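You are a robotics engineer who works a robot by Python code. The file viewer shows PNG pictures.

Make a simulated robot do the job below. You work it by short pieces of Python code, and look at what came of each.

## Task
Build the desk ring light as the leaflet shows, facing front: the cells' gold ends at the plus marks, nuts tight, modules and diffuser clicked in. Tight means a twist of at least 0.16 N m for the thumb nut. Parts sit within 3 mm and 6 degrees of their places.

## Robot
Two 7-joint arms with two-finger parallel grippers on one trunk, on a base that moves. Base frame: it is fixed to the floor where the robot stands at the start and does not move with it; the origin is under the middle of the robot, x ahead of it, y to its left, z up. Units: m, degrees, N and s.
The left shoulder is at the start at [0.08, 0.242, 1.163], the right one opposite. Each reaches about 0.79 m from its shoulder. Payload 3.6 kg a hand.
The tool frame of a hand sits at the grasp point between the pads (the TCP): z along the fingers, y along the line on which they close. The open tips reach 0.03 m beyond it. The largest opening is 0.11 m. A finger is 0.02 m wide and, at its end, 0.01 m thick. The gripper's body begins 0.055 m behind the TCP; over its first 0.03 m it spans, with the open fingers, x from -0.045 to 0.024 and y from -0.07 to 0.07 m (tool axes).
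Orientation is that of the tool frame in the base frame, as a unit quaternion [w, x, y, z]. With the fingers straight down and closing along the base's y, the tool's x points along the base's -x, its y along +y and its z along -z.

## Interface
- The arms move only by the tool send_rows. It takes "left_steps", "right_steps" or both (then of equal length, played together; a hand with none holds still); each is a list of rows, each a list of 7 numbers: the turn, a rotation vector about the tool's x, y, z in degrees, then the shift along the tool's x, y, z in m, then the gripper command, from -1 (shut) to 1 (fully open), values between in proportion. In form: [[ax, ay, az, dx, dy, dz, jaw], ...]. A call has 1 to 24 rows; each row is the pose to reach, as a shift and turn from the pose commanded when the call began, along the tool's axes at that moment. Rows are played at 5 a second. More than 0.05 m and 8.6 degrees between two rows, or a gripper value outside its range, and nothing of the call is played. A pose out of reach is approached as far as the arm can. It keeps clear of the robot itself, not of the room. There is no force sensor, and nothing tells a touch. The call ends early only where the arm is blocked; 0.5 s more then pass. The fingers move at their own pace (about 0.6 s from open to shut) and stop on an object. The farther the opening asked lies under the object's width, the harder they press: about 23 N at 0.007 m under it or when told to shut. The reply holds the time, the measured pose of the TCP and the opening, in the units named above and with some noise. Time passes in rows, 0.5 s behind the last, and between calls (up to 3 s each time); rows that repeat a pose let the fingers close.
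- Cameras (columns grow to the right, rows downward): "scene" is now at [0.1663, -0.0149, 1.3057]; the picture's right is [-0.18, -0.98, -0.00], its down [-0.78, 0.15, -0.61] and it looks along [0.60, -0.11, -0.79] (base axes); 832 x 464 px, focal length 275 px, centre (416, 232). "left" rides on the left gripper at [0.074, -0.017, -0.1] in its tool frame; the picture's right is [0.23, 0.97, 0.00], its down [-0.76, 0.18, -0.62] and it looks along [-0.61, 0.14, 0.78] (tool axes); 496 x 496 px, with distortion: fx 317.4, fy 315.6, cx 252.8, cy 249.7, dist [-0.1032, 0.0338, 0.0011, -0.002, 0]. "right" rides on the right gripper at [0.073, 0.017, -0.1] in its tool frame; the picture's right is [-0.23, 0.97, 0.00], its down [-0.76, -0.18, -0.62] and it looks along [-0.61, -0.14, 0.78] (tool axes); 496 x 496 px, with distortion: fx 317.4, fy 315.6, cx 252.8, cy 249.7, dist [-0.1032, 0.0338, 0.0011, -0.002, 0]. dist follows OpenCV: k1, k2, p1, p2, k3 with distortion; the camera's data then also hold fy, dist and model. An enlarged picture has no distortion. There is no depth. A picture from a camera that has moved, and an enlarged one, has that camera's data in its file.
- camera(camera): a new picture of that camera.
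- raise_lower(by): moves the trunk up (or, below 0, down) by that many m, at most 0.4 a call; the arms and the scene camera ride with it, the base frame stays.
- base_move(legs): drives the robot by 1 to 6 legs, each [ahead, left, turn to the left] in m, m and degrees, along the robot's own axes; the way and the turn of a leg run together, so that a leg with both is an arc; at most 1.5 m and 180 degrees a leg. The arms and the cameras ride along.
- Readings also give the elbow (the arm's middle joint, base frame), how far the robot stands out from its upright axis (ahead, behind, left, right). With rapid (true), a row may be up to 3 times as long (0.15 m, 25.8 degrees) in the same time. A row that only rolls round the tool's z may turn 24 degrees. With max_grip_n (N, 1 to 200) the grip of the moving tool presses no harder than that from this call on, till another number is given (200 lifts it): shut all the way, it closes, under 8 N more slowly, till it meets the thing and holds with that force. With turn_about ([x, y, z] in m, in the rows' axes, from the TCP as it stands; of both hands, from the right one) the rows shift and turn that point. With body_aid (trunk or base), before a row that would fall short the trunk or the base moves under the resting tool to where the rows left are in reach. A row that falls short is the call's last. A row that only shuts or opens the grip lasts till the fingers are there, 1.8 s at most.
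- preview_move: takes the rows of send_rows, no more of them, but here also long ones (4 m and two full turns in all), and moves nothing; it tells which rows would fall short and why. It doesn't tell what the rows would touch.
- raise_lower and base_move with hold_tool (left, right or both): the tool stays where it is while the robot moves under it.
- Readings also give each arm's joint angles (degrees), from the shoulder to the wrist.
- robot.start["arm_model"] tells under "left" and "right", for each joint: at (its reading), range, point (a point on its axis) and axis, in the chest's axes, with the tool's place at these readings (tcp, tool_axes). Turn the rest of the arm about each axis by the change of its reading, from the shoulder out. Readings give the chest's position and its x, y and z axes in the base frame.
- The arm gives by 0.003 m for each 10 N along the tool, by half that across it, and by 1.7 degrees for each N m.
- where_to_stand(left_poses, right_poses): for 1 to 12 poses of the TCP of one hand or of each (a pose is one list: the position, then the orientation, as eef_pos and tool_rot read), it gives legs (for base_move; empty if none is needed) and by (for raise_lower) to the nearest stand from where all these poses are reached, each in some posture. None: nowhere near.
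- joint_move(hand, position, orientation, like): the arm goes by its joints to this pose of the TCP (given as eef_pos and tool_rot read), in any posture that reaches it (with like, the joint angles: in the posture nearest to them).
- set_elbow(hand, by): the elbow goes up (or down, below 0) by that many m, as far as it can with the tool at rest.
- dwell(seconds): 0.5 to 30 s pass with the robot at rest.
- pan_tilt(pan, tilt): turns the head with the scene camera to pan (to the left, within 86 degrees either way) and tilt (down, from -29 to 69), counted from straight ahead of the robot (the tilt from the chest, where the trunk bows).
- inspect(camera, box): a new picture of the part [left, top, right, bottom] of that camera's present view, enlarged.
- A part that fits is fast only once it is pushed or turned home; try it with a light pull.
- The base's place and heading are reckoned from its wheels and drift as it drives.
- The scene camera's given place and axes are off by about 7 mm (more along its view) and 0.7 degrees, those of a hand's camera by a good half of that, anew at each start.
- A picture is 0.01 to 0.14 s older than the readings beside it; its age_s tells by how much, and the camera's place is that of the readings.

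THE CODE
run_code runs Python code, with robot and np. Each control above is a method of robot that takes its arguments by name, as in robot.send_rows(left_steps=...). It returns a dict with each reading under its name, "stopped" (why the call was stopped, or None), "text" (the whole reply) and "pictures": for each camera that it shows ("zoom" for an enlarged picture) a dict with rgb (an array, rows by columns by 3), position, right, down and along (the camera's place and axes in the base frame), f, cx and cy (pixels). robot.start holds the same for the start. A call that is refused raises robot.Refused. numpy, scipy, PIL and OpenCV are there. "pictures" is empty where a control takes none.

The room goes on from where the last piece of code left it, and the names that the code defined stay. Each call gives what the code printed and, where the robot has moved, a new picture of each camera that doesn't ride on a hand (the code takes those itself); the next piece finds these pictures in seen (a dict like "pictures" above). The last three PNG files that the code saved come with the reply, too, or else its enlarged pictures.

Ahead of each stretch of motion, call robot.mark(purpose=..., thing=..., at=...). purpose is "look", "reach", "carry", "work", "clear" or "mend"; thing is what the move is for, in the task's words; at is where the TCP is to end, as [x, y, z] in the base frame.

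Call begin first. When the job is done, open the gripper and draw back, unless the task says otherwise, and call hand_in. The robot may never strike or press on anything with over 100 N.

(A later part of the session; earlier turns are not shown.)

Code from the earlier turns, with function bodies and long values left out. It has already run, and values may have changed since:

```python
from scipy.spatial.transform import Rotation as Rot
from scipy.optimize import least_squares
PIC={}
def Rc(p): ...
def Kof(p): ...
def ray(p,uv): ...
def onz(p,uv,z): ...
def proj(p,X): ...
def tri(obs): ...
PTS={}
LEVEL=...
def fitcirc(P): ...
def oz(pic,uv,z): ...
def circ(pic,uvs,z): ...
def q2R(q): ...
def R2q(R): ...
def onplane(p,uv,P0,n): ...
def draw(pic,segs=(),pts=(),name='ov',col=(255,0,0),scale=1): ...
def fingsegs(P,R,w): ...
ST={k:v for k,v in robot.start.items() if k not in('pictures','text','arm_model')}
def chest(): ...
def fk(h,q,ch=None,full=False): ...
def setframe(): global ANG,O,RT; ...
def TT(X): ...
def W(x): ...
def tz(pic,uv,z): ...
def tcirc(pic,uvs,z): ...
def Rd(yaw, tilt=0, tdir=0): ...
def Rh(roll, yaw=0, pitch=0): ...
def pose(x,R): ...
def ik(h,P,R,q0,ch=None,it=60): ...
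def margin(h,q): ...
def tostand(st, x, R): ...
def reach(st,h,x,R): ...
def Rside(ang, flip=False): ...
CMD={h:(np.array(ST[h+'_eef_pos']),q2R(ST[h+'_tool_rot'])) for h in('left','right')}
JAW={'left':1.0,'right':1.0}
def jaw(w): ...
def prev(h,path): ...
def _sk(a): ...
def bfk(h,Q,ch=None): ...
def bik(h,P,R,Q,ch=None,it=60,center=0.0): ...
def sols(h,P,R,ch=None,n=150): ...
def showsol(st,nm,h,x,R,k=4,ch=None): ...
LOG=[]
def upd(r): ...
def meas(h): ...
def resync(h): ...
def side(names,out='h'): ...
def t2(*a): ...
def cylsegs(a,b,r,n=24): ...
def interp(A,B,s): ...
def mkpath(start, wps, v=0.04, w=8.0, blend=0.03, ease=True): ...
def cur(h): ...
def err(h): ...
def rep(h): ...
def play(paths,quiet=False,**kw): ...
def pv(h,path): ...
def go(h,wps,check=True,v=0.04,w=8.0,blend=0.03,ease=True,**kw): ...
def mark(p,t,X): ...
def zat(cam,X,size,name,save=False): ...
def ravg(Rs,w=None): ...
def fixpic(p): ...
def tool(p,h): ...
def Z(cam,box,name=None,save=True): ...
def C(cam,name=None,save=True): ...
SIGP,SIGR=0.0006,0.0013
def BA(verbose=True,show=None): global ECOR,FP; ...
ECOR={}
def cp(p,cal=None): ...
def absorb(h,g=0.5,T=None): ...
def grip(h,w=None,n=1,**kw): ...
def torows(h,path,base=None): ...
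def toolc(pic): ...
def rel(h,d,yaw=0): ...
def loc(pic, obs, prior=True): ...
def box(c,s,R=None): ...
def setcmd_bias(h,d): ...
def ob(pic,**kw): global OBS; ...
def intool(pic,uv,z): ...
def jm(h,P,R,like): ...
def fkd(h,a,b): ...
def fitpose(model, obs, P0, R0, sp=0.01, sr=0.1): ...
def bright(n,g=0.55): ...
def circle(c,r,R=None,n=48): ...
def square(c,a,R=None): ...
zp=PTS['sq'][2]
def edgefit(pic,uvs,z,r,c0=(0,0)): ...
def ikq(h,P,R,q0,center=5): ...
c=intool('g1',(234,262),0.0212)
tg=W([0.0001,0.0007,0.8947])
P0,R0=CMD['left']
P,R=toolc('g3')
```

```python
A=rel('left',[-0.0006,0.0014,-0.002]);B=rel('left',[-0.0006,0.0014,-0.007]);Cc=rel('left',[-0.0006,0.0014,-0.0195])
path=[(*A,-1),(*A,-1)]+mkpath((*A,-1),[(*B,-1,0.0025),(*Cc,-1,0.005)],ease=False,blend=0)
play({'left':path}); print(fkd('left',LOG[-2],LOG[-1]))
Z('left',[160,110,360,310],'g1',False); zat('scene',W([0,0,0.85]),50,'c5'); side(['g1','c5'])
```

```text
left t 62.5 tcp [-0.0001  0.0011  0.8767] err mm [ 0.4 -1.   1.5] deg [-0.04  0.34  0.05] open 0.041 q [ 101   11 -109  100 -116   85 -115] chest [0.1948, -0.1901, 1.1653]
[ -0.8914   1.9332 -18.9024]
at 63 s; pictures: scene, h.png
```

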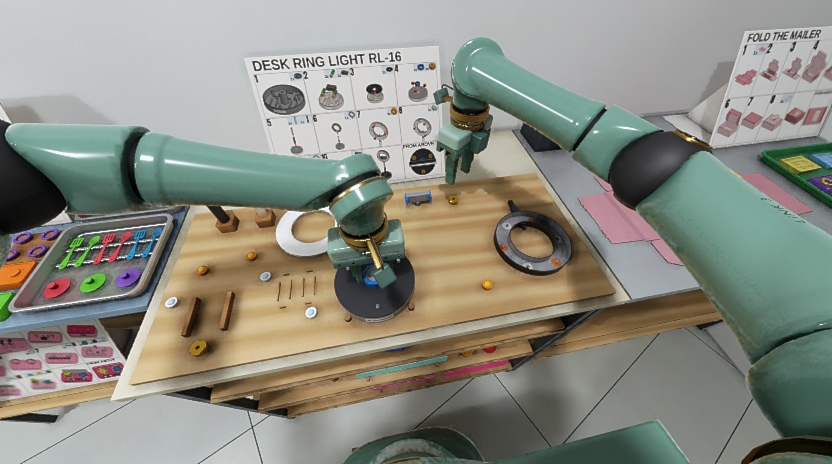

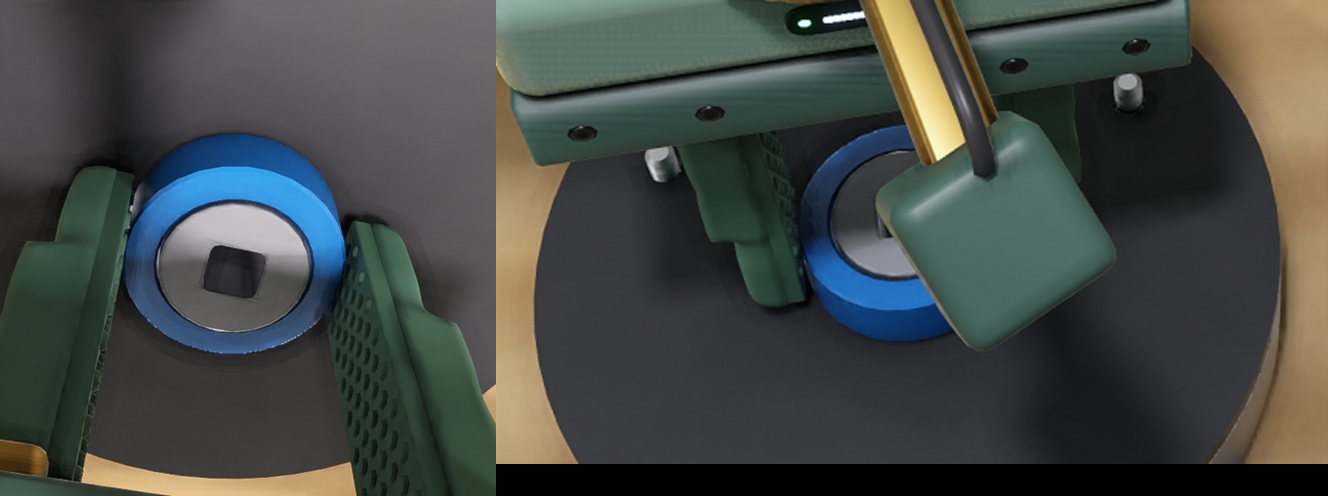

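```python
mark('work','blue collar',rel('left',[0,0,-0.002])[0])
go('left',[(*rel('left',[0,0,-0.0045]),-1)],v=0.0025); print(fkd('left',LOG[-2],LOG[-1]))
Z('left',[160,110,360,310],'g2',False); Z('scene',[331,255,421,305],'c6',False); side(['g1','g2','c6'])
```

```text
left t 63.1 tcp [0.0001 0.0017 0.8755] err mm [ 0.6 -0.4  4.8] deg [-0.01  0.11  0.17] open 0.041 q [ 101   11 -109  100 -117   85 -115] chest [0.1938, -0.1908, 1.1652]
[ 1.3517 -0.7804 -0.5474]
at 63 s; pictures: scene, h.png
```

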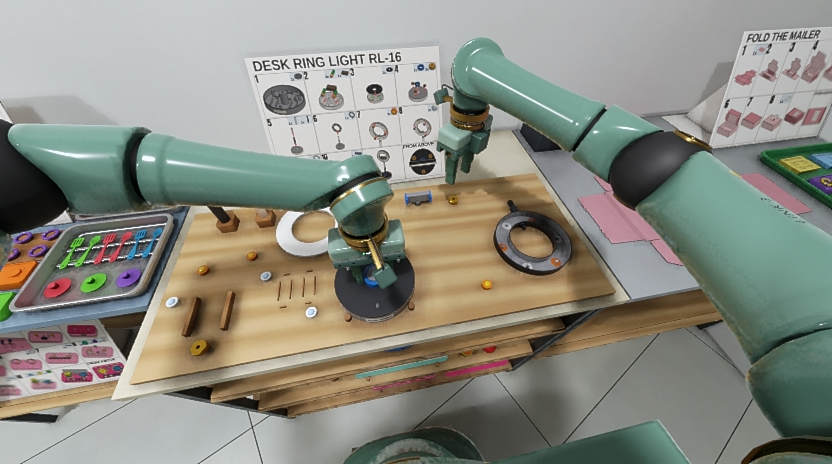

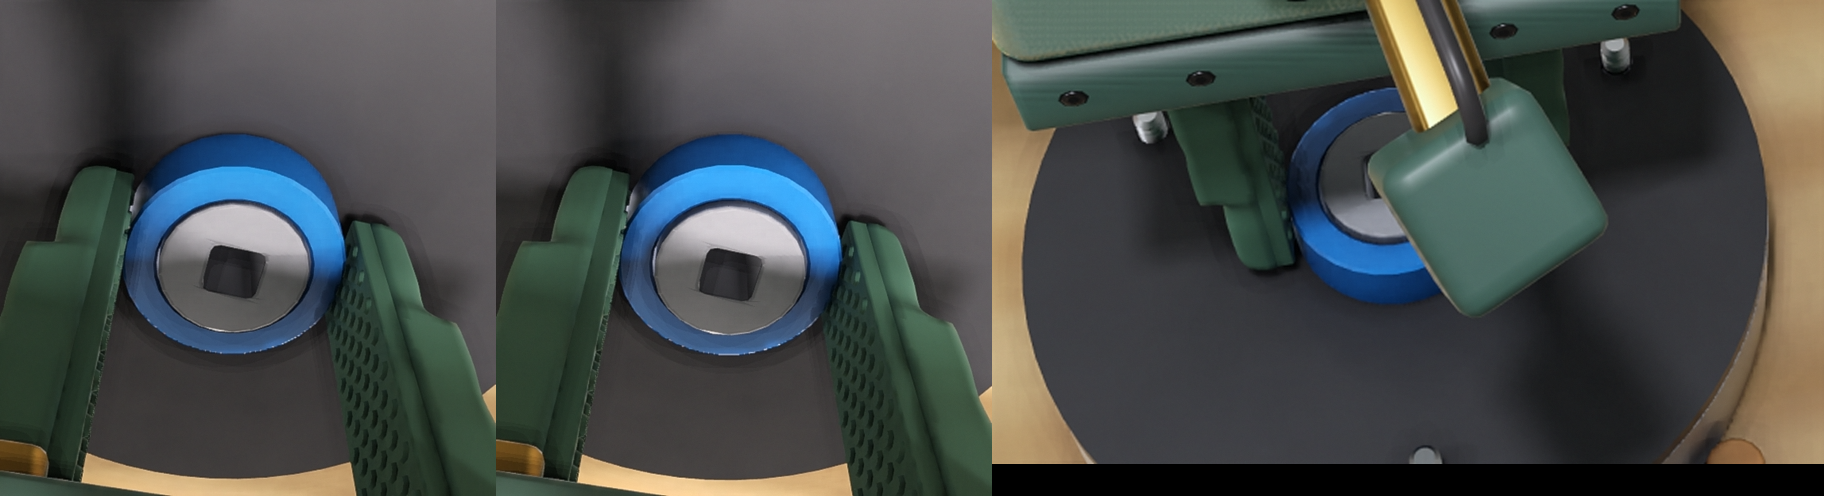

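```python
Pp,Rp=CMD['left']
play({'left':[(Pp+[0,0,-0.002],Rp,-1),(Pp+[0,0,-0.0035],Rp,-1),(Pp+[0,0,-0.0035],Rp,-1),(Pp+[0,0,0.001],Rp,-1),(Pp+[0,0,0.005],Rp,-1),(Pp+[0,0,0.0072],Rp,-1)]}); print(fkd('left',LOG[-2],LOG[-1]))
Z('left',[160,110,360,310],'g3',False); Z('scene',[331,255,421,305],'c7',False); side(['g2','g3','c7'])
```

```text
left t 64.6 tcp [0.0004 0.0017 0.8787] err mm [ 0.9 -0.4  0.8] deg [-0.14  0.21  0.17] open 0.041 q [ 101   11 -109  100 -116   85 -115] chest [0.1944, -0.1903, 1.1652]
[-0.6819  0.6456  3.4942]
at 65 s; pictures: scene, h.png
```

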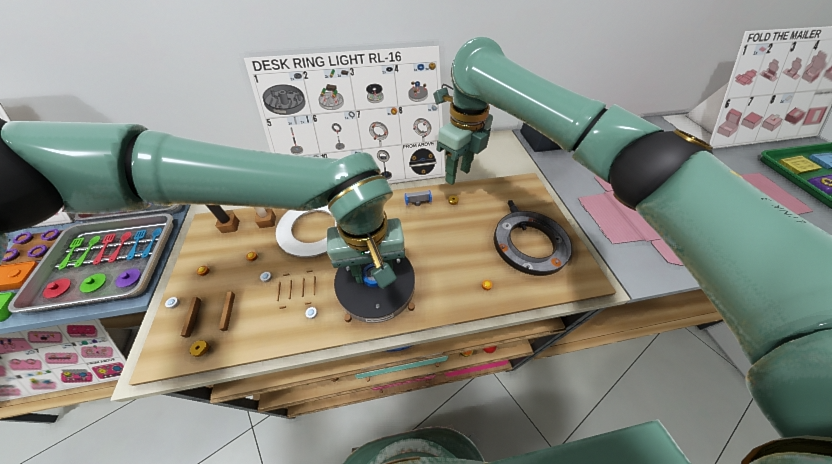

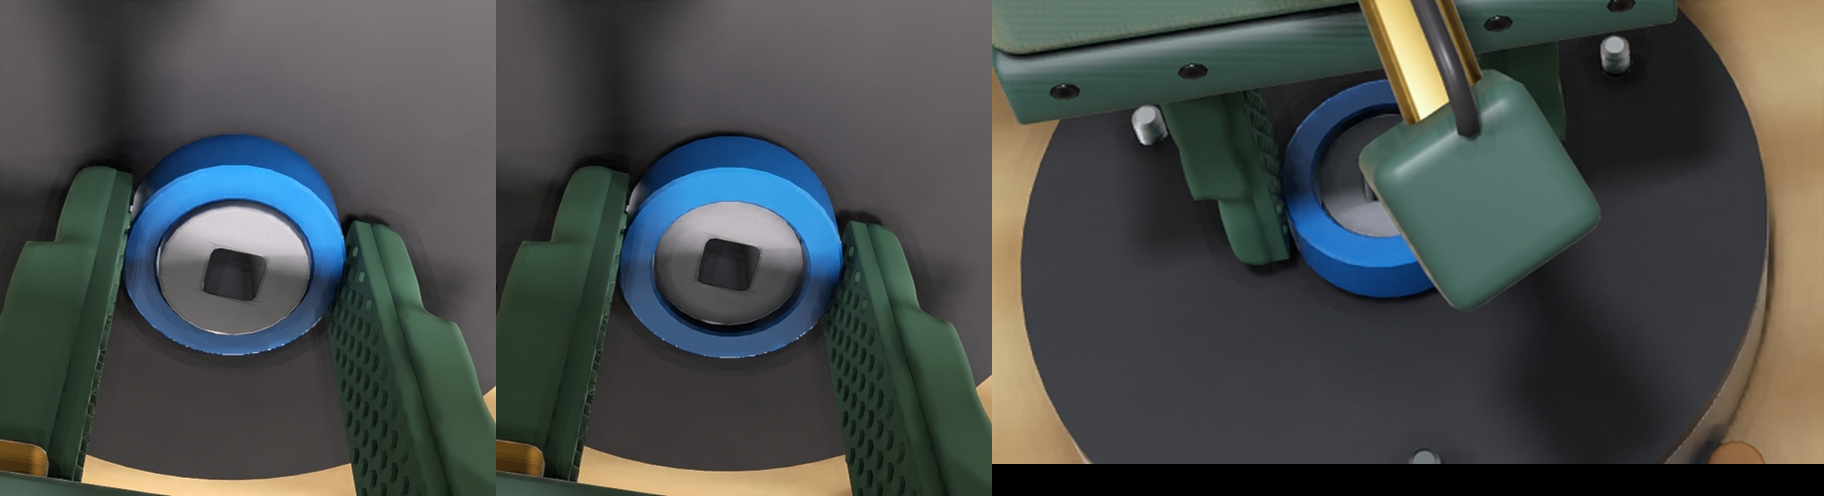

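```python
P0,R0=CMD['left']
mark('carry','blue collar',P0+[0,0,-0.003])
play({'left':[(P0+[0,0,-0.0037],R0,-1),(P0+[0,0,-0.0037],R0,jaw(0.05))]},quiet=True)
mark('clear','blue collar',P0+[0,0,0.06])
go('left',[(P0+[0,0,0.03],R0,jaw(0.05),0.025),(W([-0.02,0.07,0.96]),Rd(20),jaw(0.04))],quiet=True)
n1=PTS['n1'].copy(); mark('reach','thumb nut',n1+[0,0,0.022])
q,ok=ikq('left',n1+[0,0,0.10],Rd(200),[100,60,-110,125,-125,88,60]); print(q,ok)
jm('left',n1+[0,0,0.10],Rd(200),q)
zat('scene',W([0,0,0.845]),78,'c5',True)
zat('right',PTS['n3'],84,'g2'); zat('left',PTS['n1'],84,'g3'); side(['g2','g3'])
```

```text
[  98.4414   74.3295  -99.2315  133.9445 -128.0803   99.5517   49.7314] True
None []
left t 70.3 tcp [-0.0645  0.3007  0.9233] err mm [ 0.7  0.1 -1.8] deg [ 0.04  0.25 -0.08] open 0.0403 q [  97   74  -98  134 -129  100   50] chest [0.1934, -0.1896, 1.1693]
at 70 s; pictures: scene, c5.png, h.png
```

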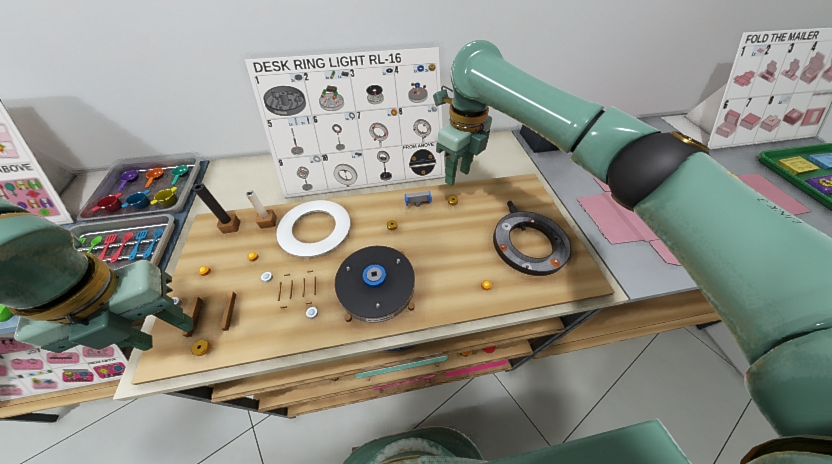

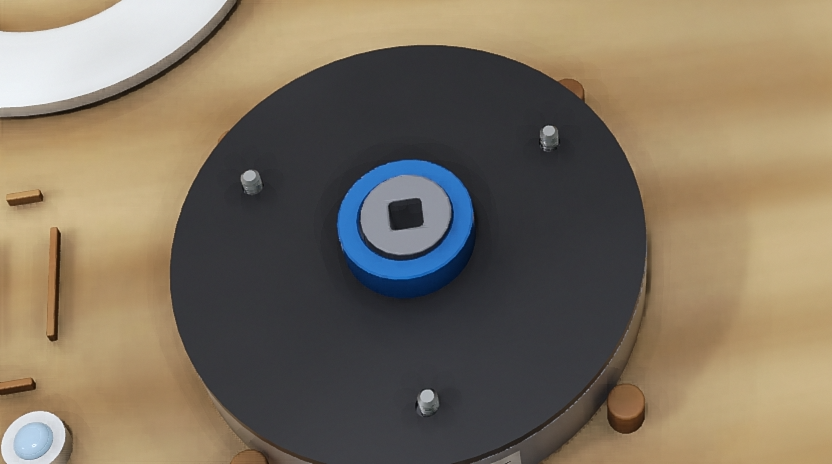

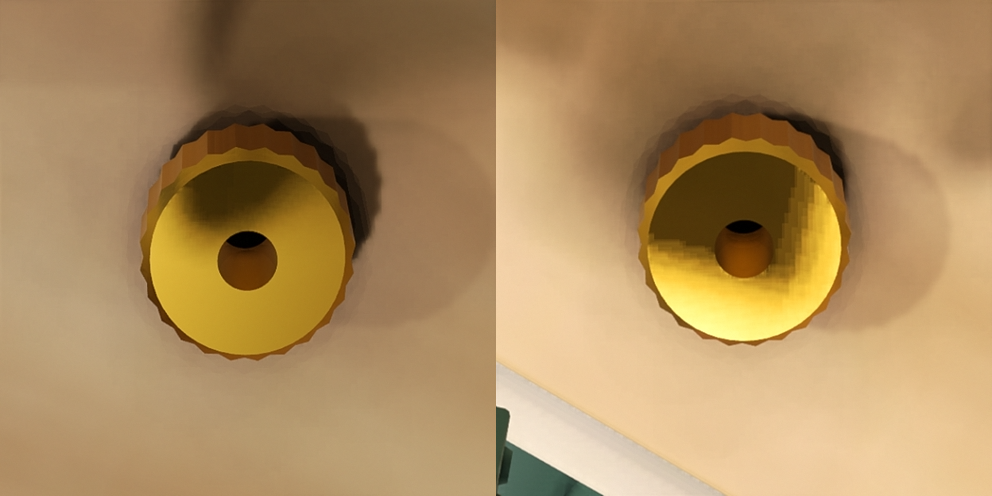

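```python
ob('g2',n3=(247.5,260.5));ob('g3',n1=(744-496,249));ob('c5',sF3=(427,395.5),sL3=(249.5,176),sR3=(549,131.5),sq3=(406,213.5),pegFR=(627,401),w1=(33,441))
BA(show=['n1','n2','n3'])
for k,u in(('F',(427,395.5)),('L',(249.5,176)),('R',(549,131.5))): PTS['s'+k]=oz('c5',u,PTS['sF2'][2]); print(k,TT(PTS['s'+k]))
print(tz('c5',(406,213.5),PTS['sq'][2]))
absorb('right',0.8,toolc('g2'))
tg=PTS['n3']+[0,0,0.0212]; mark('reach','thumb nut',tg)
path=mkpath(cur('right'),[(tg+[0,0,0.03],Rd(215),jaw(0.036),0.03),(tg,Rd(215),jaw(0.034),0.016)]); P,R,j=path[-1]
play({'right':path+[(P,R,j),(P,R,-1.0)]})
assert 0.02<ST['right_opening']<0.026
Z('right',[200,150,300,250],'g1',False)
hv=PTS['sR']+[0,0,0.0338+0.004]
mark('carry','thumb nut',hv)
go('right',[(tg+[0,0,0.05],Rd(218),-1,0.028),(hv+[0,0,0.025],Rd(262),-1),(hv,Rd(265),-1,0.012)],blend=0.03)
Z('right',[200,150,300,250],'g2',False); C('right','r2',False); side(['g1','g2','r2'])
```

```text
scene [ 6.  -3.   3.1] [-0.08  0.76 -0.36] sd [0.8 1.2 1. ] [0.11 0.09 0.08]
left [-1.9 -2.  -1.1] [-0.44  0.2   0.2 ] sd [0.3 0.6 0.8] [0.1  0.08 0.06]
right [-4.5  2.1  2.2] [-0.3   0.02 -0.23] sd [0.3 0.6 0.8] [0.1  0.08 0.06]
FP [0.0099 0.0008 0.0299] SO {0: array([ 0.0007, -0.0004, -0.0021]), 1: array([0., 0., 0.])} rms 0.58 frms 0.6 bad []
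pose corr rms 0.24 0.021
[ 0.5467 -0.284   0.    ] -14.907949050643879
n2 [ 0.1393 -0.0496  0.8252] [0.4 0.3 1. ]
n1 [-0.0651  0.3006  0.8252] [0.4 0.4 1. ]
n3 [ 0.1889 -0.2071  0.8252] [0.4 0.4 1. ]
F [-0.056   0.0014  0.8478]
L [0.0283 0.0494 0.8478]
R [ 0.0274 -0.0478  0.8478]
[0.0002 0.0009 0.8573]
right t 72.1 tcp [ 0.1904 -0.2075  0.8467] err mm [ 1.5 -0.4  0.3] deg [0.36 0.04 0.19] open 0.023 q [  76   23  -68   58  100 -107 -149] chest [0.1936, -0.1897, 1.1692]
right t 74.7 tcp [ 0.0262 -0.0479  0.8854] err mm [-1.2 -0.1 -0.2] deg [ 0.34 -0.13  0.28] open 0.023 q [  75   20  -76  101  110 -122 -147] chest [0.1935, -0.1896, 1.1692]
at 75 s; pictures: scene, h.png
```

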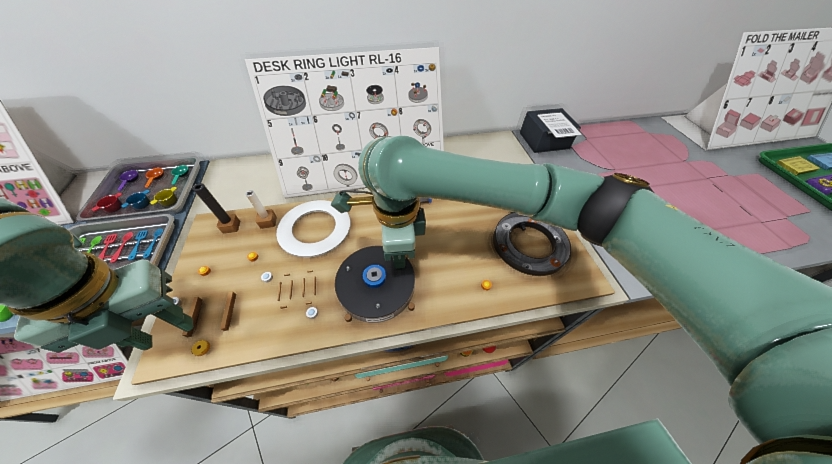

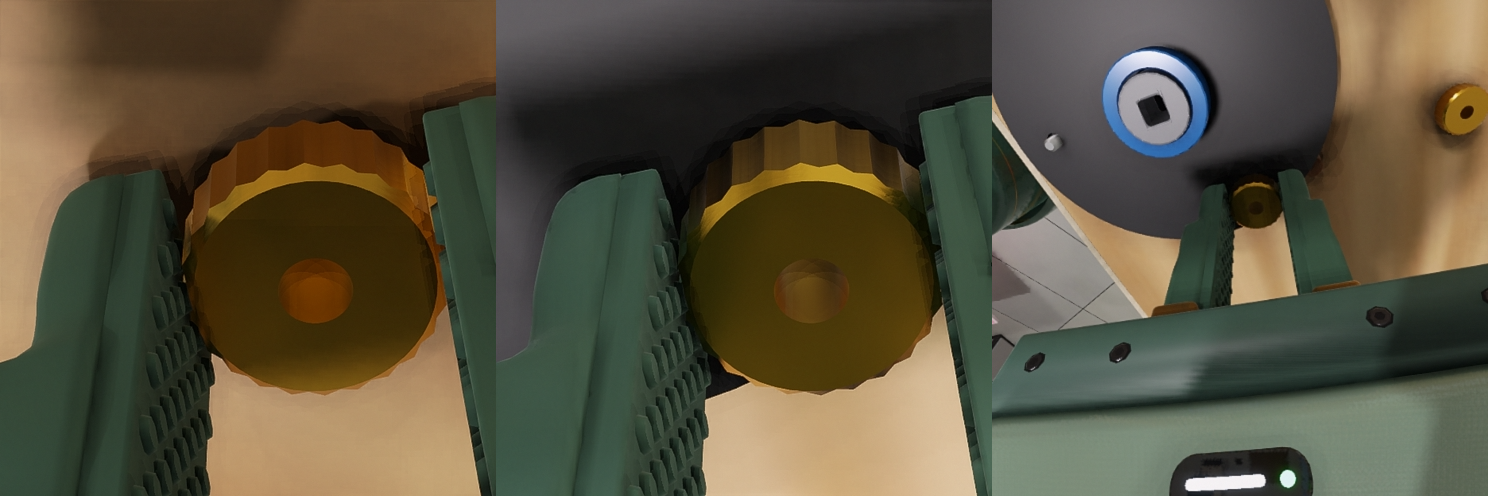

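```python
PTS['sqn']=W([0.0,0.001,PTS['sq'][2]])
zat('right',PTS['sqn'],84,'e1');zat('right',PTS['sF'],84,'e2');zat('right',PTS['n2'],84,'e3');side(['e1','e2','e3'])
for z in(0.0205,0.0213,0.022): print(intool('g2',(315.5,290.5),z))
```

```text
[-0.0005  0.0001  0.0205]
[-0.0009 -0.      0.0213]
[-0.0014 -0.0001  0.022 ]
at 75 s; pictures: h.png
```

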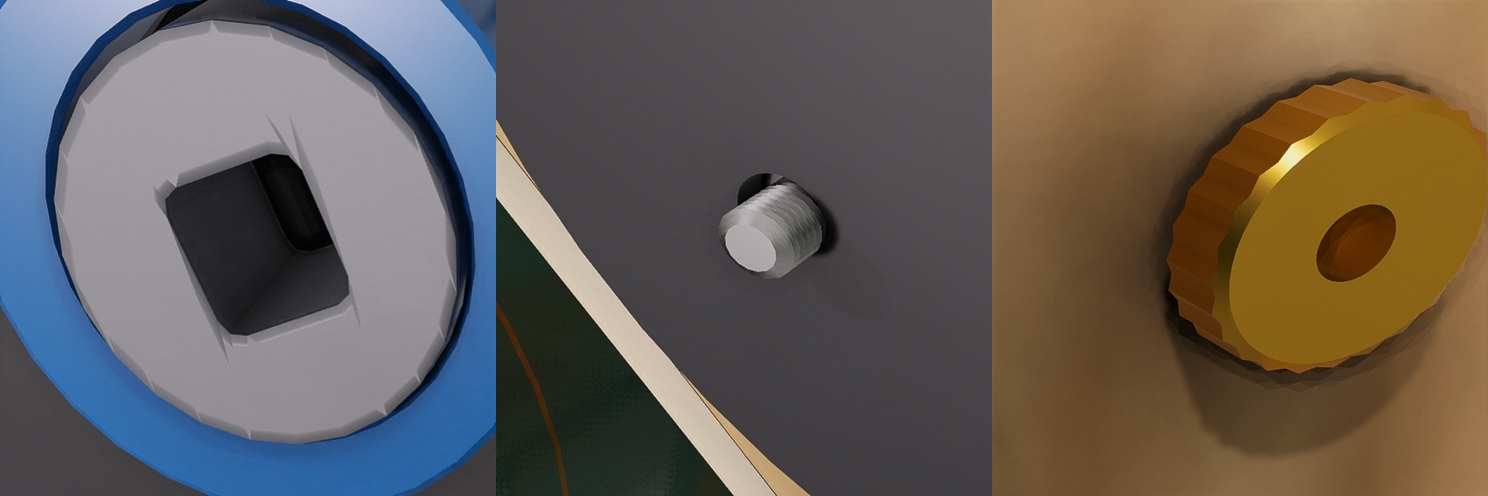

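```python
ob('e1',sq3=(258,245));ob('e2',sF3=(750-496,248));ob('e3',n2=(1356.5-992,243))
LEVEL.append(['sF3','studF']);LEVEL.append(['sq3','sq'])
BA(show=['sq3','sF3','n2'])
P,R=toolc('g2'); c=TT(PTS['sq3']); f=TT(PTS['sF3']); a=np.arctan2(-(f-c)[1],-(f-c)[0]); print('base yaw',np.degrees(a))
sR=c+0.056*np.array([np.cos(a-np.pi/3),np.sin(a-np.pi/3),0]); print('stud',sR,TT(PTS['sR']))
print('tool',TT(P),'cmd',TT(CMD['right'][0]),np.degrees(Rot.from_matrix(R@Rd(265).T).as_rotvec())@RT,'nut bottom',TT(P+R@[-0.0009,0,0.0338]))
```

```text
scene [ 5.9 -3.1  3.2] [-0.09  0.77 -0.36] sd [0.8 1.2 1. ] [0.11 0.08 0.08]
left [-1.9 -2.  -1. ] [-0.43  0.2   0.2 ] sd [0.3 0.6 0.8] [0.1  0.08 0.06]
right [-4.5  2.1  2.2] [-0.28  0.03 -0.24] sd [0.3 0.6 0.8] [0.09 0.08 0.06]
FP [0.0099 0.0007 0.0299] SO {0: array([ 0.0007, -0.0004, -0.0021]), 1: array([0., 0., 0.])} rms 0.57 frms 0.59 bad []
pose corr rms 0.25 0.021
[ 0.5467 -0.284   0.    ] -14.906732002518597
n2 [ 0.1392 -0.0496  0.8251] [0.3 0.3 1. ]
sF3 [-0.0558  0.0014  0.8477] [0.4 0.4 1. ]
sq3 [0.0004 0.001  0.8571] [0.4 0.3 1. ]
base yaw -0.37384004706024526
stud [ 0.0281 -0.0477  0.8571] [ 0.0274 -0.0478  0.8478]
tool [ 0.0268 -0.0489  0.8859] cmd [ 0.0274 -0.0478  0.8856] [ 0.289  -0.1175  0.3174] nut bottom [ 0.0268 -0.0496  0.8521]
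at 75 s; pictures: none, as the robot has not moved
```

```python
A=rel('right',[0.0012,0.0019,-0.002]);B=rel('right',[0.0012,0.0019,-0.005]);Cc=rel('right',[0.0012,0.0019,-0.0078])
play({'right':[(*A,-1),(*A,-1),(*B,-1),(*Cc,-1)]}); print(fkd('right',LOG[-2],LOG[-1]))
zat('right',PTS['sq3'],84,'e1');zat('right',PTS['sF3'],84,'e2');zat('right',PTS['n2'],84,'e3');Z('right',[200,150,300,250],'g2',False);side(['e1','e2','e3','g2'])
```

```text
right t 75.8 tcp [ 0.0284 -0.0463  0.88  ] err mm [-0.2 -0.4  2.2] deg [ 0.18 -0.15  0.37] open 0.0226 q [  74   19  -76  100  108 -121 -148] chest [0.1937, -0.1895, 1.1678]
[ 2.8292  1.9585 -6.4286]
at 76 s; pictures: scene, h.png
```

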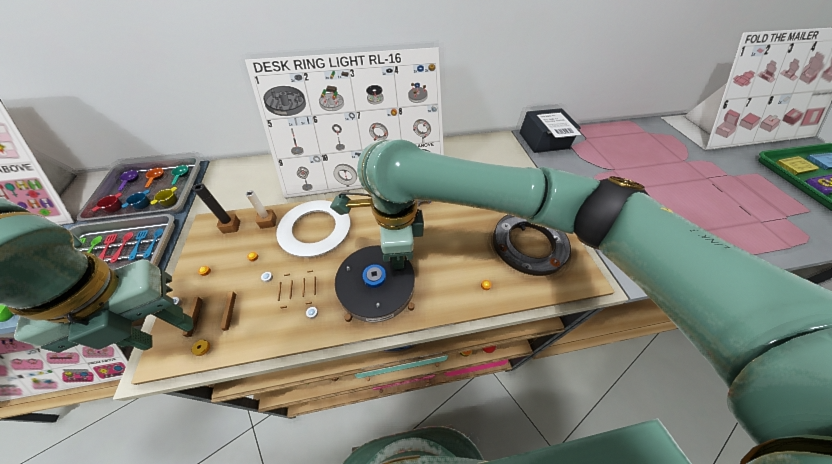

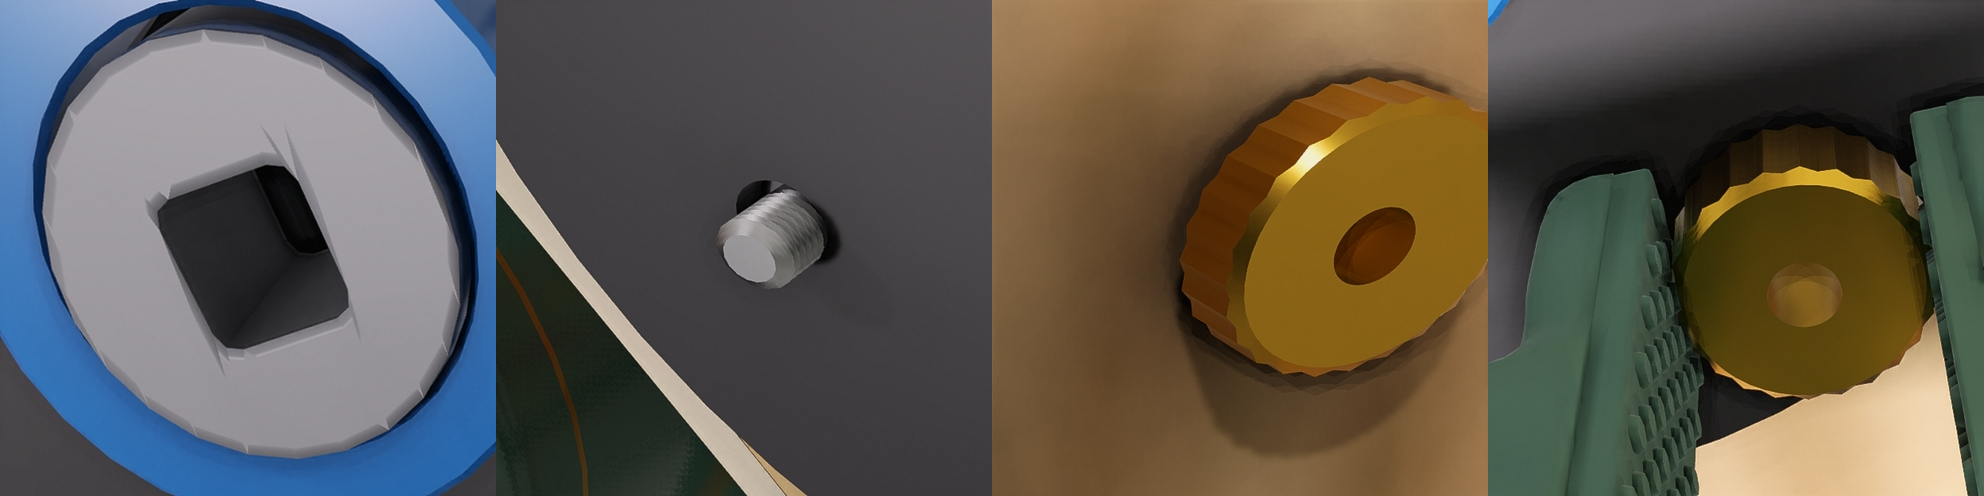

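```python
def nutpose(pics):
    loc(None,pics); return toolc(list(pics)[0])
Pb,Rb=nutpose({'e1':dict(sq3=(253,256)),'e2':dict(sF3=(749-496,258)),'e3':dict(n2=(1374.5-992,246))}); print('tool',TT(Pb),'nut',intool('g2',(1804-1488,295),0.021))
def screw(h,ang,dz,off=(0,0),step=20,j=None,quiet=False):
    # roll about the tool's z (positive: clockwise seen from above when the fingers point down), about a point at off in the tool's x,y
    P0,R0=CMD[h]; j=JAW[h] if j is None else j; n=int(np.ceil(abs(ang)/step)); o=np.array([*off,0.])
    s=np.ones(n+1); s[0]=s[-1]=0.5; u=np.cumsum(s)/s.sum()
    rows=[[0,0,float(ang*x),0,0,float(dz*x),float(j)] for x in u]
    kw=dict(turn_about=[float(v) for v in o]) if np.any(o) else {}
    r=robot.send_rows(**{h+'_steps':rows},**kw); upd(r)
    R1=R0@Rot.from_rotvec([0,0,np.radians(ang)]).as_matrix(); CMD[h]=(P0+R0@(o+[0,0,dz])-R1@o,R1); JAW[h]=j
    if r['stopped']: print('STOPPED',r['stopped'],r['text']); rep(h); resync(h); raise RuntimeError
    if not quiet: rep(h)
    return r
mark('work','thumb nut',CMD['right'][0])
print(ST.get("right joints allow a turn about the tool's z of"))
try: screw('right',300,0.001,(-0.0009,0))
except robot.Refused as e: print('refused',e)
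```

```text
loc ('right', 75.8) [-0.01  0.   -0.03] [ 0.   -0.05  0.07] res [ 0.5  0.8 -0.5 -1.1 -0.   0.3]
tool [ 0.0284 -0.0466  0.8799] nut [-0.0012 -0.      0.021 ]
[360.0, -30.0]
right t 79.4 tcp [ 0.026  -0.0461  0.8775] err mm [-1.7  0.2  0.7] deg [-0.25 -0.07  0.37] open 0.0226 q [ 102   18 -111  100  113  -83  141] chest [0.1942, -0.1897, 1.1665]
at 79 s; pictures: scene
```

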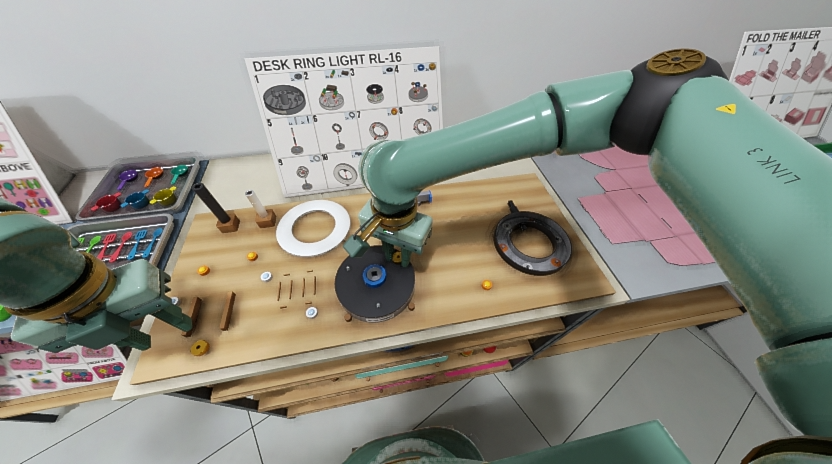

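```python
zat('right',PTS['sq3'],84,'e1');zat('right',PTS['sL'],84,'e2');Z('right',[200,150,300,250],'g3',False);side(['e1','e2','g2','g3'],'h1')
zat('scene',W([0.0,0,0.845]),78,'c5',True)
```

```text
at 79 s; pictures: h1.png, c5.png
```

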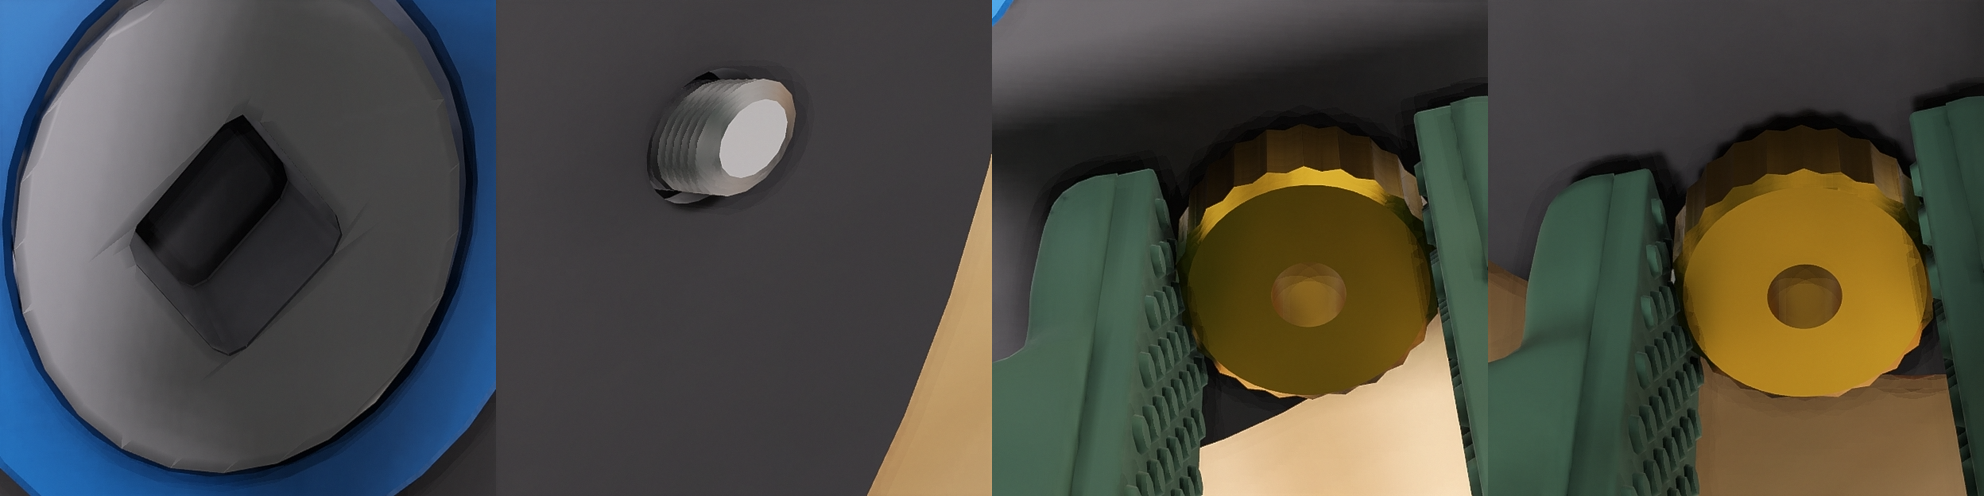

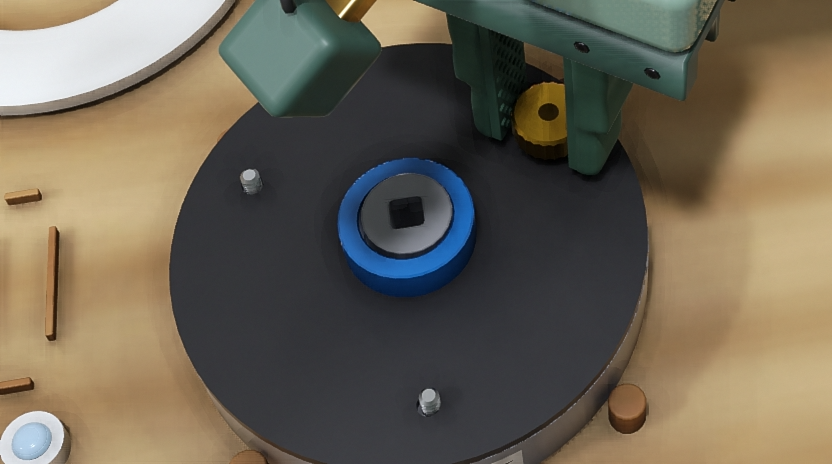

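```python
PTS['sL3']=W([0.0287,0.0493,PTS['sF3'][2]])
P1,R1=nutpose({'e1':dict(sq3=(236,235)),'e2':dict(sL3=(753.5-496,138))}); n_=intool('g3',(1804.5-1488,296.5),0.0208); print('tool',TT(P1),'nut top',TT(P1+R1@n_),'before',TT(Pb+Rb@[-0.001,0,0.0208]))
print('scene',tz('c5',(548,112),0.8565), 'cover top', t2('c5',(429,409),'e2',(690-496,140)) if 0 else '')
# cover top from the hole round the stud
for z in(0.8405,0.8415,0.8425): print(z,tcirc('e2',[(648-496,160),(668-496,204),(710-496,72),(660-496,110),(692-496,201)],z))
print([ (l['t'],l['right_eef_pos'][2],l['chest position'][2]) for l in LOG[-3:]],fkd('right',LOG[-2],LOG[-1]))
```

```text
loc ('right', 79.4) [0.59 1.09 0.25] [-0.03  0.02  0.01] res [ 0.1  0.5  0.1 -0.1]
tool [ 0.0273 -0.0471  0.8786] nut top [ 0.0284 -0.0479  0.8578] before [ 0.0283 -0.0475  0.8591]
scene [ 0.0291 -0.0476  0.8565] cover top 
0.8405 (array([0.0291, 0.0495]), np.float64(0.0036), array([-0.2,  0.1, -0. ,  0.1, -0.1]))
0.8415 (array([0.0287, 0.0492]), np.float64(0.0036), array([-0.2,  0.1, -0. ,  0.1, -0.1]))
0.8425 (array([0.0283, 0.0488]), np.float64(0.0035), array([-0.2,  0.1, -0. ,  0.1, -0.1]))
[(74.7, 0.8854, 1.1692), (75.8, 0.88, 1.1678), (79.4, 0.8775, 1.1665)] [-1.9373  0.0083  1.851 ]
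at 79 s; pictures: none, as the robot has not moved
```

```python
def rewind(h,ang,shift=(0,0,0),wopen=0.031,step=23):
    P0,R0=CMD[h]; d=R0.T@RT@np.array(shift,float); n=int(np.ceil(abs(ang)/step)); s=np.ones(n+1); s[0]=s[-1]=0.5; u=np.cumsum(s)/s.sum(); jo=jaw(wopen)
    rows=[[0,0,0,0,0,0,jo]]+[[0,0,float(-ang*x),*map(float,d*x),jo] for x in u]; rows+=[rows[-1],rows[-1][:6]+[-1.0]]
    r=robot.send_rows(**{h+'_steps':rows}); upd(r)
    CMD[h]=(P0+R0@d,R0@Rot.from_rotvec([0,0,np.radians(-ang)]).as_matrix()); JAW[h]=-1.0
    if r['stopped']: print('STOPPED',r['stopped'],r['text']); rep(h); resync(h); raise RuntimeError
    rep(h)
print(TT(CMD['right'][0]))
rewind('right',305,(0.0009,-0.0006,0))
Z('right',[200,150,300,250],'g2',False)
screw('right',305,0.0013)
zat('right',PTS['sq3'],84,'e1');zat('right',PTS['sL'],84,'e2');Z('right',[200,150,300,250],'g3',False);side(['e1','e2','g2','g3'],'h1')
zat('scene',W([0.0,0,0.845]),78,'c6',True)
```

```text
[ 0.0278 -0.0463  0.8768]
right t 83.8 tcp [ 0.0287 -0.0467  0.8758] err mm [ 0.   0.2 -1. ] deg [ 0.09 -0.07  0.28] open 0.0224 q [  74   20  -76  100  108 -121 -153] chest [0.1946, -0.1896, 1.1665]
right t 87.6 tcp [ 0.0289 -0.0481  0.8754] err mm [ 0.2 -1.2 -0.1] deg [-0.38 -0.17  0.01] open 0.0224 q [ 102   18 -110  100  112  -83  141] chest [0.195, -0.1889, 1.1658]
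at 88 s; pictures: scene, h1.png, c6.png
```

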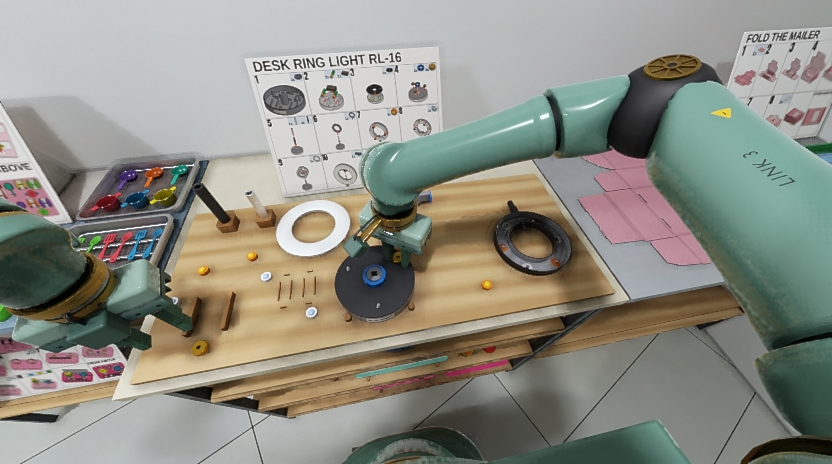

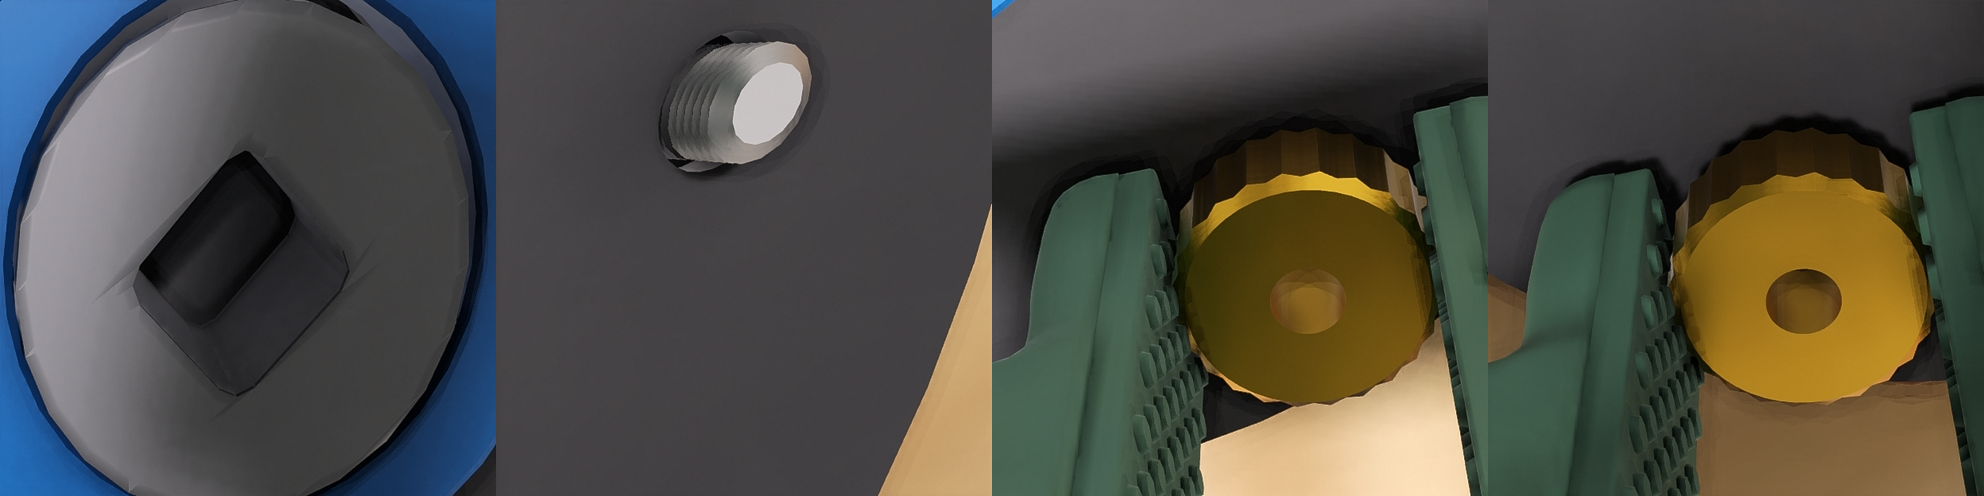

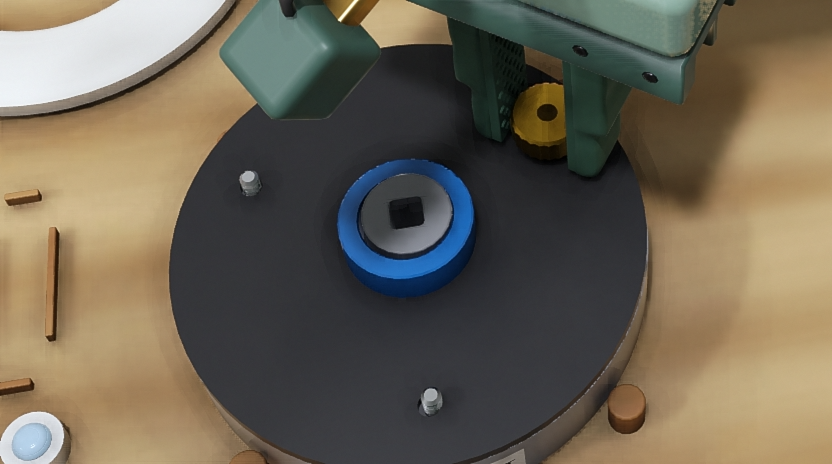

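```python
ZS=PTS['sF3'][2]; ZQ=PTS['sq3'][2]
BM={'sq':np.array([0,0,ZQ]),'F':np.array([-0.056,0,ZS]),'L':np.array([0.028,0.0485,ZS]),'R':np.array([0.028,-0.0485,ZS])}
BASE=np.array([0.0004,0.001,np.radians(-0.37)])
def bw(m,b=None):
    b=BASE if b is None else b; return W(Rot.from_rotvec([0,0,b[2]]).apply(m)+[b[0],b[1],0])
NZ={}
def basefit(obs,free=(),static=()):
    # obs: (pic,name,uv); names in BM or 'n'+stud (nut top centre, height NZ, fitted if in free); static: (pic,PTS name,uv)
    global BASE
    keys=sorted(set((PIC[o[0]]['cam'],PIC[o[0]]['R']['t']) for o in list(obs)+list(static))); b0=BASE.copy()
    def res(x):
        for i,k in enumerate(keys): ECOR[k]=x[3+len(free)+6*i:9+len(free)+6*i]
        b=b0+x[:3]; r=[]; z=dict(NZ); z.update({k:0.855+x[3+i] for i,k in enumerate(free)})
        for pic,k,uv in list(obs)+list(static):
            if k in BM: X=bw(BM[k],b)
            elif k in z: X=bw([*BM[k[1]][:2],z[k]],b)
            else: X=PTS[k]
            p=cp(pic); r.extend((proj(p,X)[0]-uv)/np.hypot(0.8,p['f']*0.00006/np.linalg.norm(X-p['position'])))
        e=x[3+len(free):].reshape(-1,6)
        return np.r_[r,x[:2]/0.001,x[2]/0.02,(e[:,:3]/SIGP).ravel(),(e[:,3:]/SIGR).ravel()]
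    s=least_squares(res,np.zeros(3+len(free)+6*len(keys)),x_scale=0.001); res(s.x); BASE=b0+s.x[:3]
    sd=np.sqrt(np.diag(np.linalg.inv(s.jac.T@s.jac)))
    for i,k in enumerate(free): NZ[k]=0.855+s.x[3+i]; print(k,'top z',round(NZ[k],5),'+-',round(sd[3+i]*1000,2))
    print('base',(BASE[:2]*1000).round(2),'yaw',round(np.degrees(BASE[2]),2),'res',s.fun[:2*(len(obs)+len(static))].round(1))
basefit([('e1','sq',(241.5,273)),('e2','L',(768-496,103)),('g3','nR',(1803.5-1488,301.5)),('c6','sq',(407,212.5)),('c6','L',(248.5,177)),('c6','F',(431,395)),('c6','nR',(547,112.5))],['nR'],[('c6','pegFR',(628,401)),('c6','w1',(32,441))])
print(TT(toolc('g3')[0]))
```

```text
nR top z 0.85772 +- 0.26
base [0.23 0.74] yaw 0.32 res [-0.1  0.5  0.2 -0.4 -0.2 -0.2 -0.3  0.8  0.8 -0.5 -0.8 -0.5  0.5 -0.8
 -0.4  0.3  0.2  0.5]
[ 0.0282 -0.0474  0.876 ]
at 88 s; pictures: none, as the robot has not moved
```

```python
print(ST.get("right joints allow a turn about the tool's z of"))
PIC['c6_87']=PIC['c6']
rewind('right',315,(0,0,0)); screw('right',330,0.0009,step=23)
rewind('right',330,(0,0,0)); Z('right',[200,150,300,250],'g2',False); screw('right',330,0.0009,step=23)
zat('right',PTS['sq3'],84,'e1');zat('right',PTS['sF3'],84,'e2');Z('right',[200,150,300,250],'g3',False);side(['e1','e2','g2','g3'],'h1')
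zat('scene',W([0.0,0,0.845]),78,'c6',True)
```

```text
[60.0, -330.0]
right t 92.0 tcp [ 0.029  -0.0482  0.8752] err mm [ 0.3 -1.3 -0.3] deg [0.16 0.03 0.13] open 0.0231 q [  73   19  -75  100  108 -122 -163] chest [0.195, -0.1886, 1.1661]
right t 95.6 tcp [ 0.0283 -0.0479  0.8738] err mm [-0.4 -1.1 -0.8] deg [ 0.11 -0.03  0.07] open 0.0231 q [ 103   17 -112  100  113  -81  155] chest [0.1949, -0.1898, 1.1654]
right t 100.1 tcp [ 0.0282 -0.0482  0.8736] err mm [-0.4 -1.3 -1. ] deg [0.16 0.03 0.53] open 0.0231 q [  73   19  -76  100  108 -122 -163] chest [0.1951, -0.19, 1.165]
right t 103.8 tcp [ 0.0283 -0.0477  0.874 ] err mm [-0.3 -0.9  0.3] deg [-0.14 -0.07  0.23] open 0.0231 q [ 103   17 -112   99  113  -82  155] chest [0.1951, -0.1902, 1.1649]
at 104 s; pictures: scene, h1.png, c6.png
```

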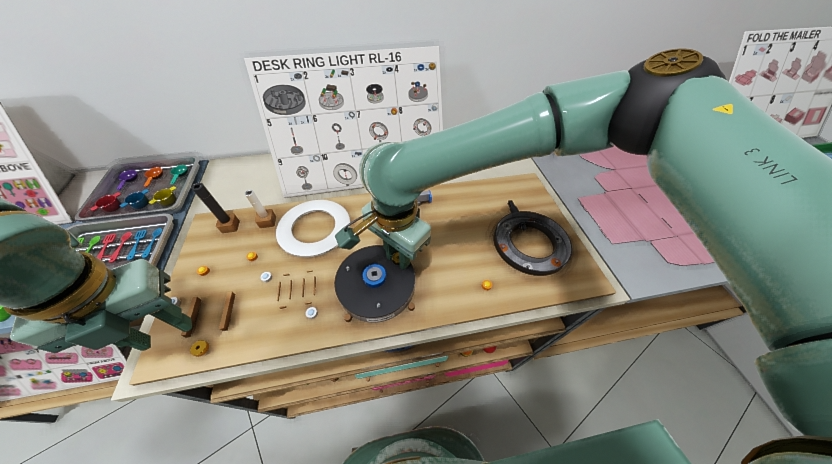

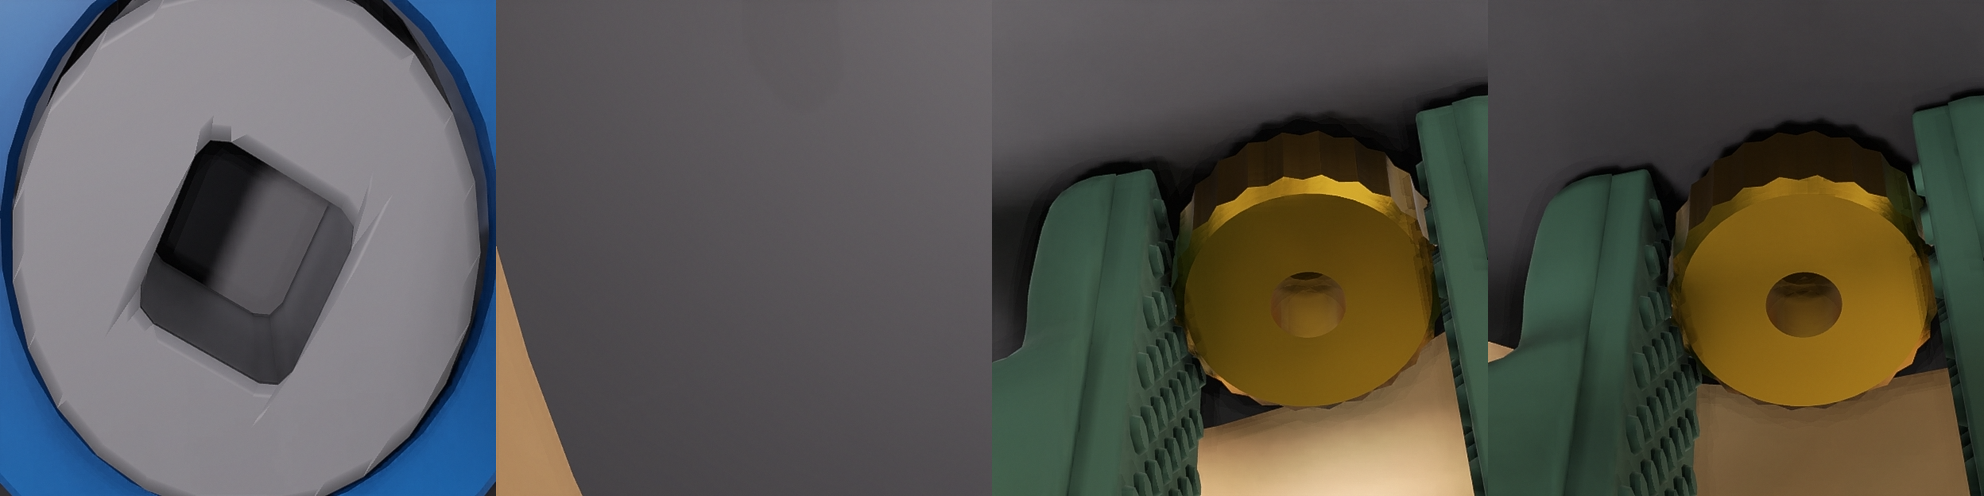

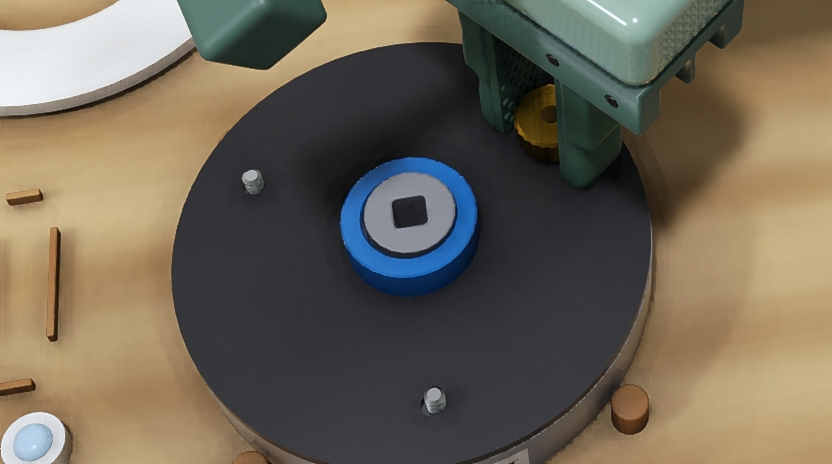

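```python
zat('right',bw(BM['L']),84,'e2'); side(['e2'])
basefit([('e1','sq',(247,262)),('g3','nR',(1803.5-1488,304.5)),('c6','sq',(409.5,211.5)),('c6','L',(252,175)),('c6','F',(434,394.5)),('c6','nR',(550,114))],['nR'],[('c6','pegFR',(631,403)),('c6','w1',(33,441))])
print(TT(toolc('g3')[0]), proj(cp('e2'),bw(BM['L'])))
```

```text
nR top z 0.85561 +- 0.38
base [0.63 0.61] yaw 0.37 res [-0.3  0.   0.3 -0.   0.2  0.5 -0.6  0.3 -0.9 -0.8  1.2 -0.1 -0.2 -1.
  0.3  1. ]
[ 0.0287 -0.0476  0.8733] [[ 272.5087 -230.9314]]
at 104 s; pictures: h.png
```

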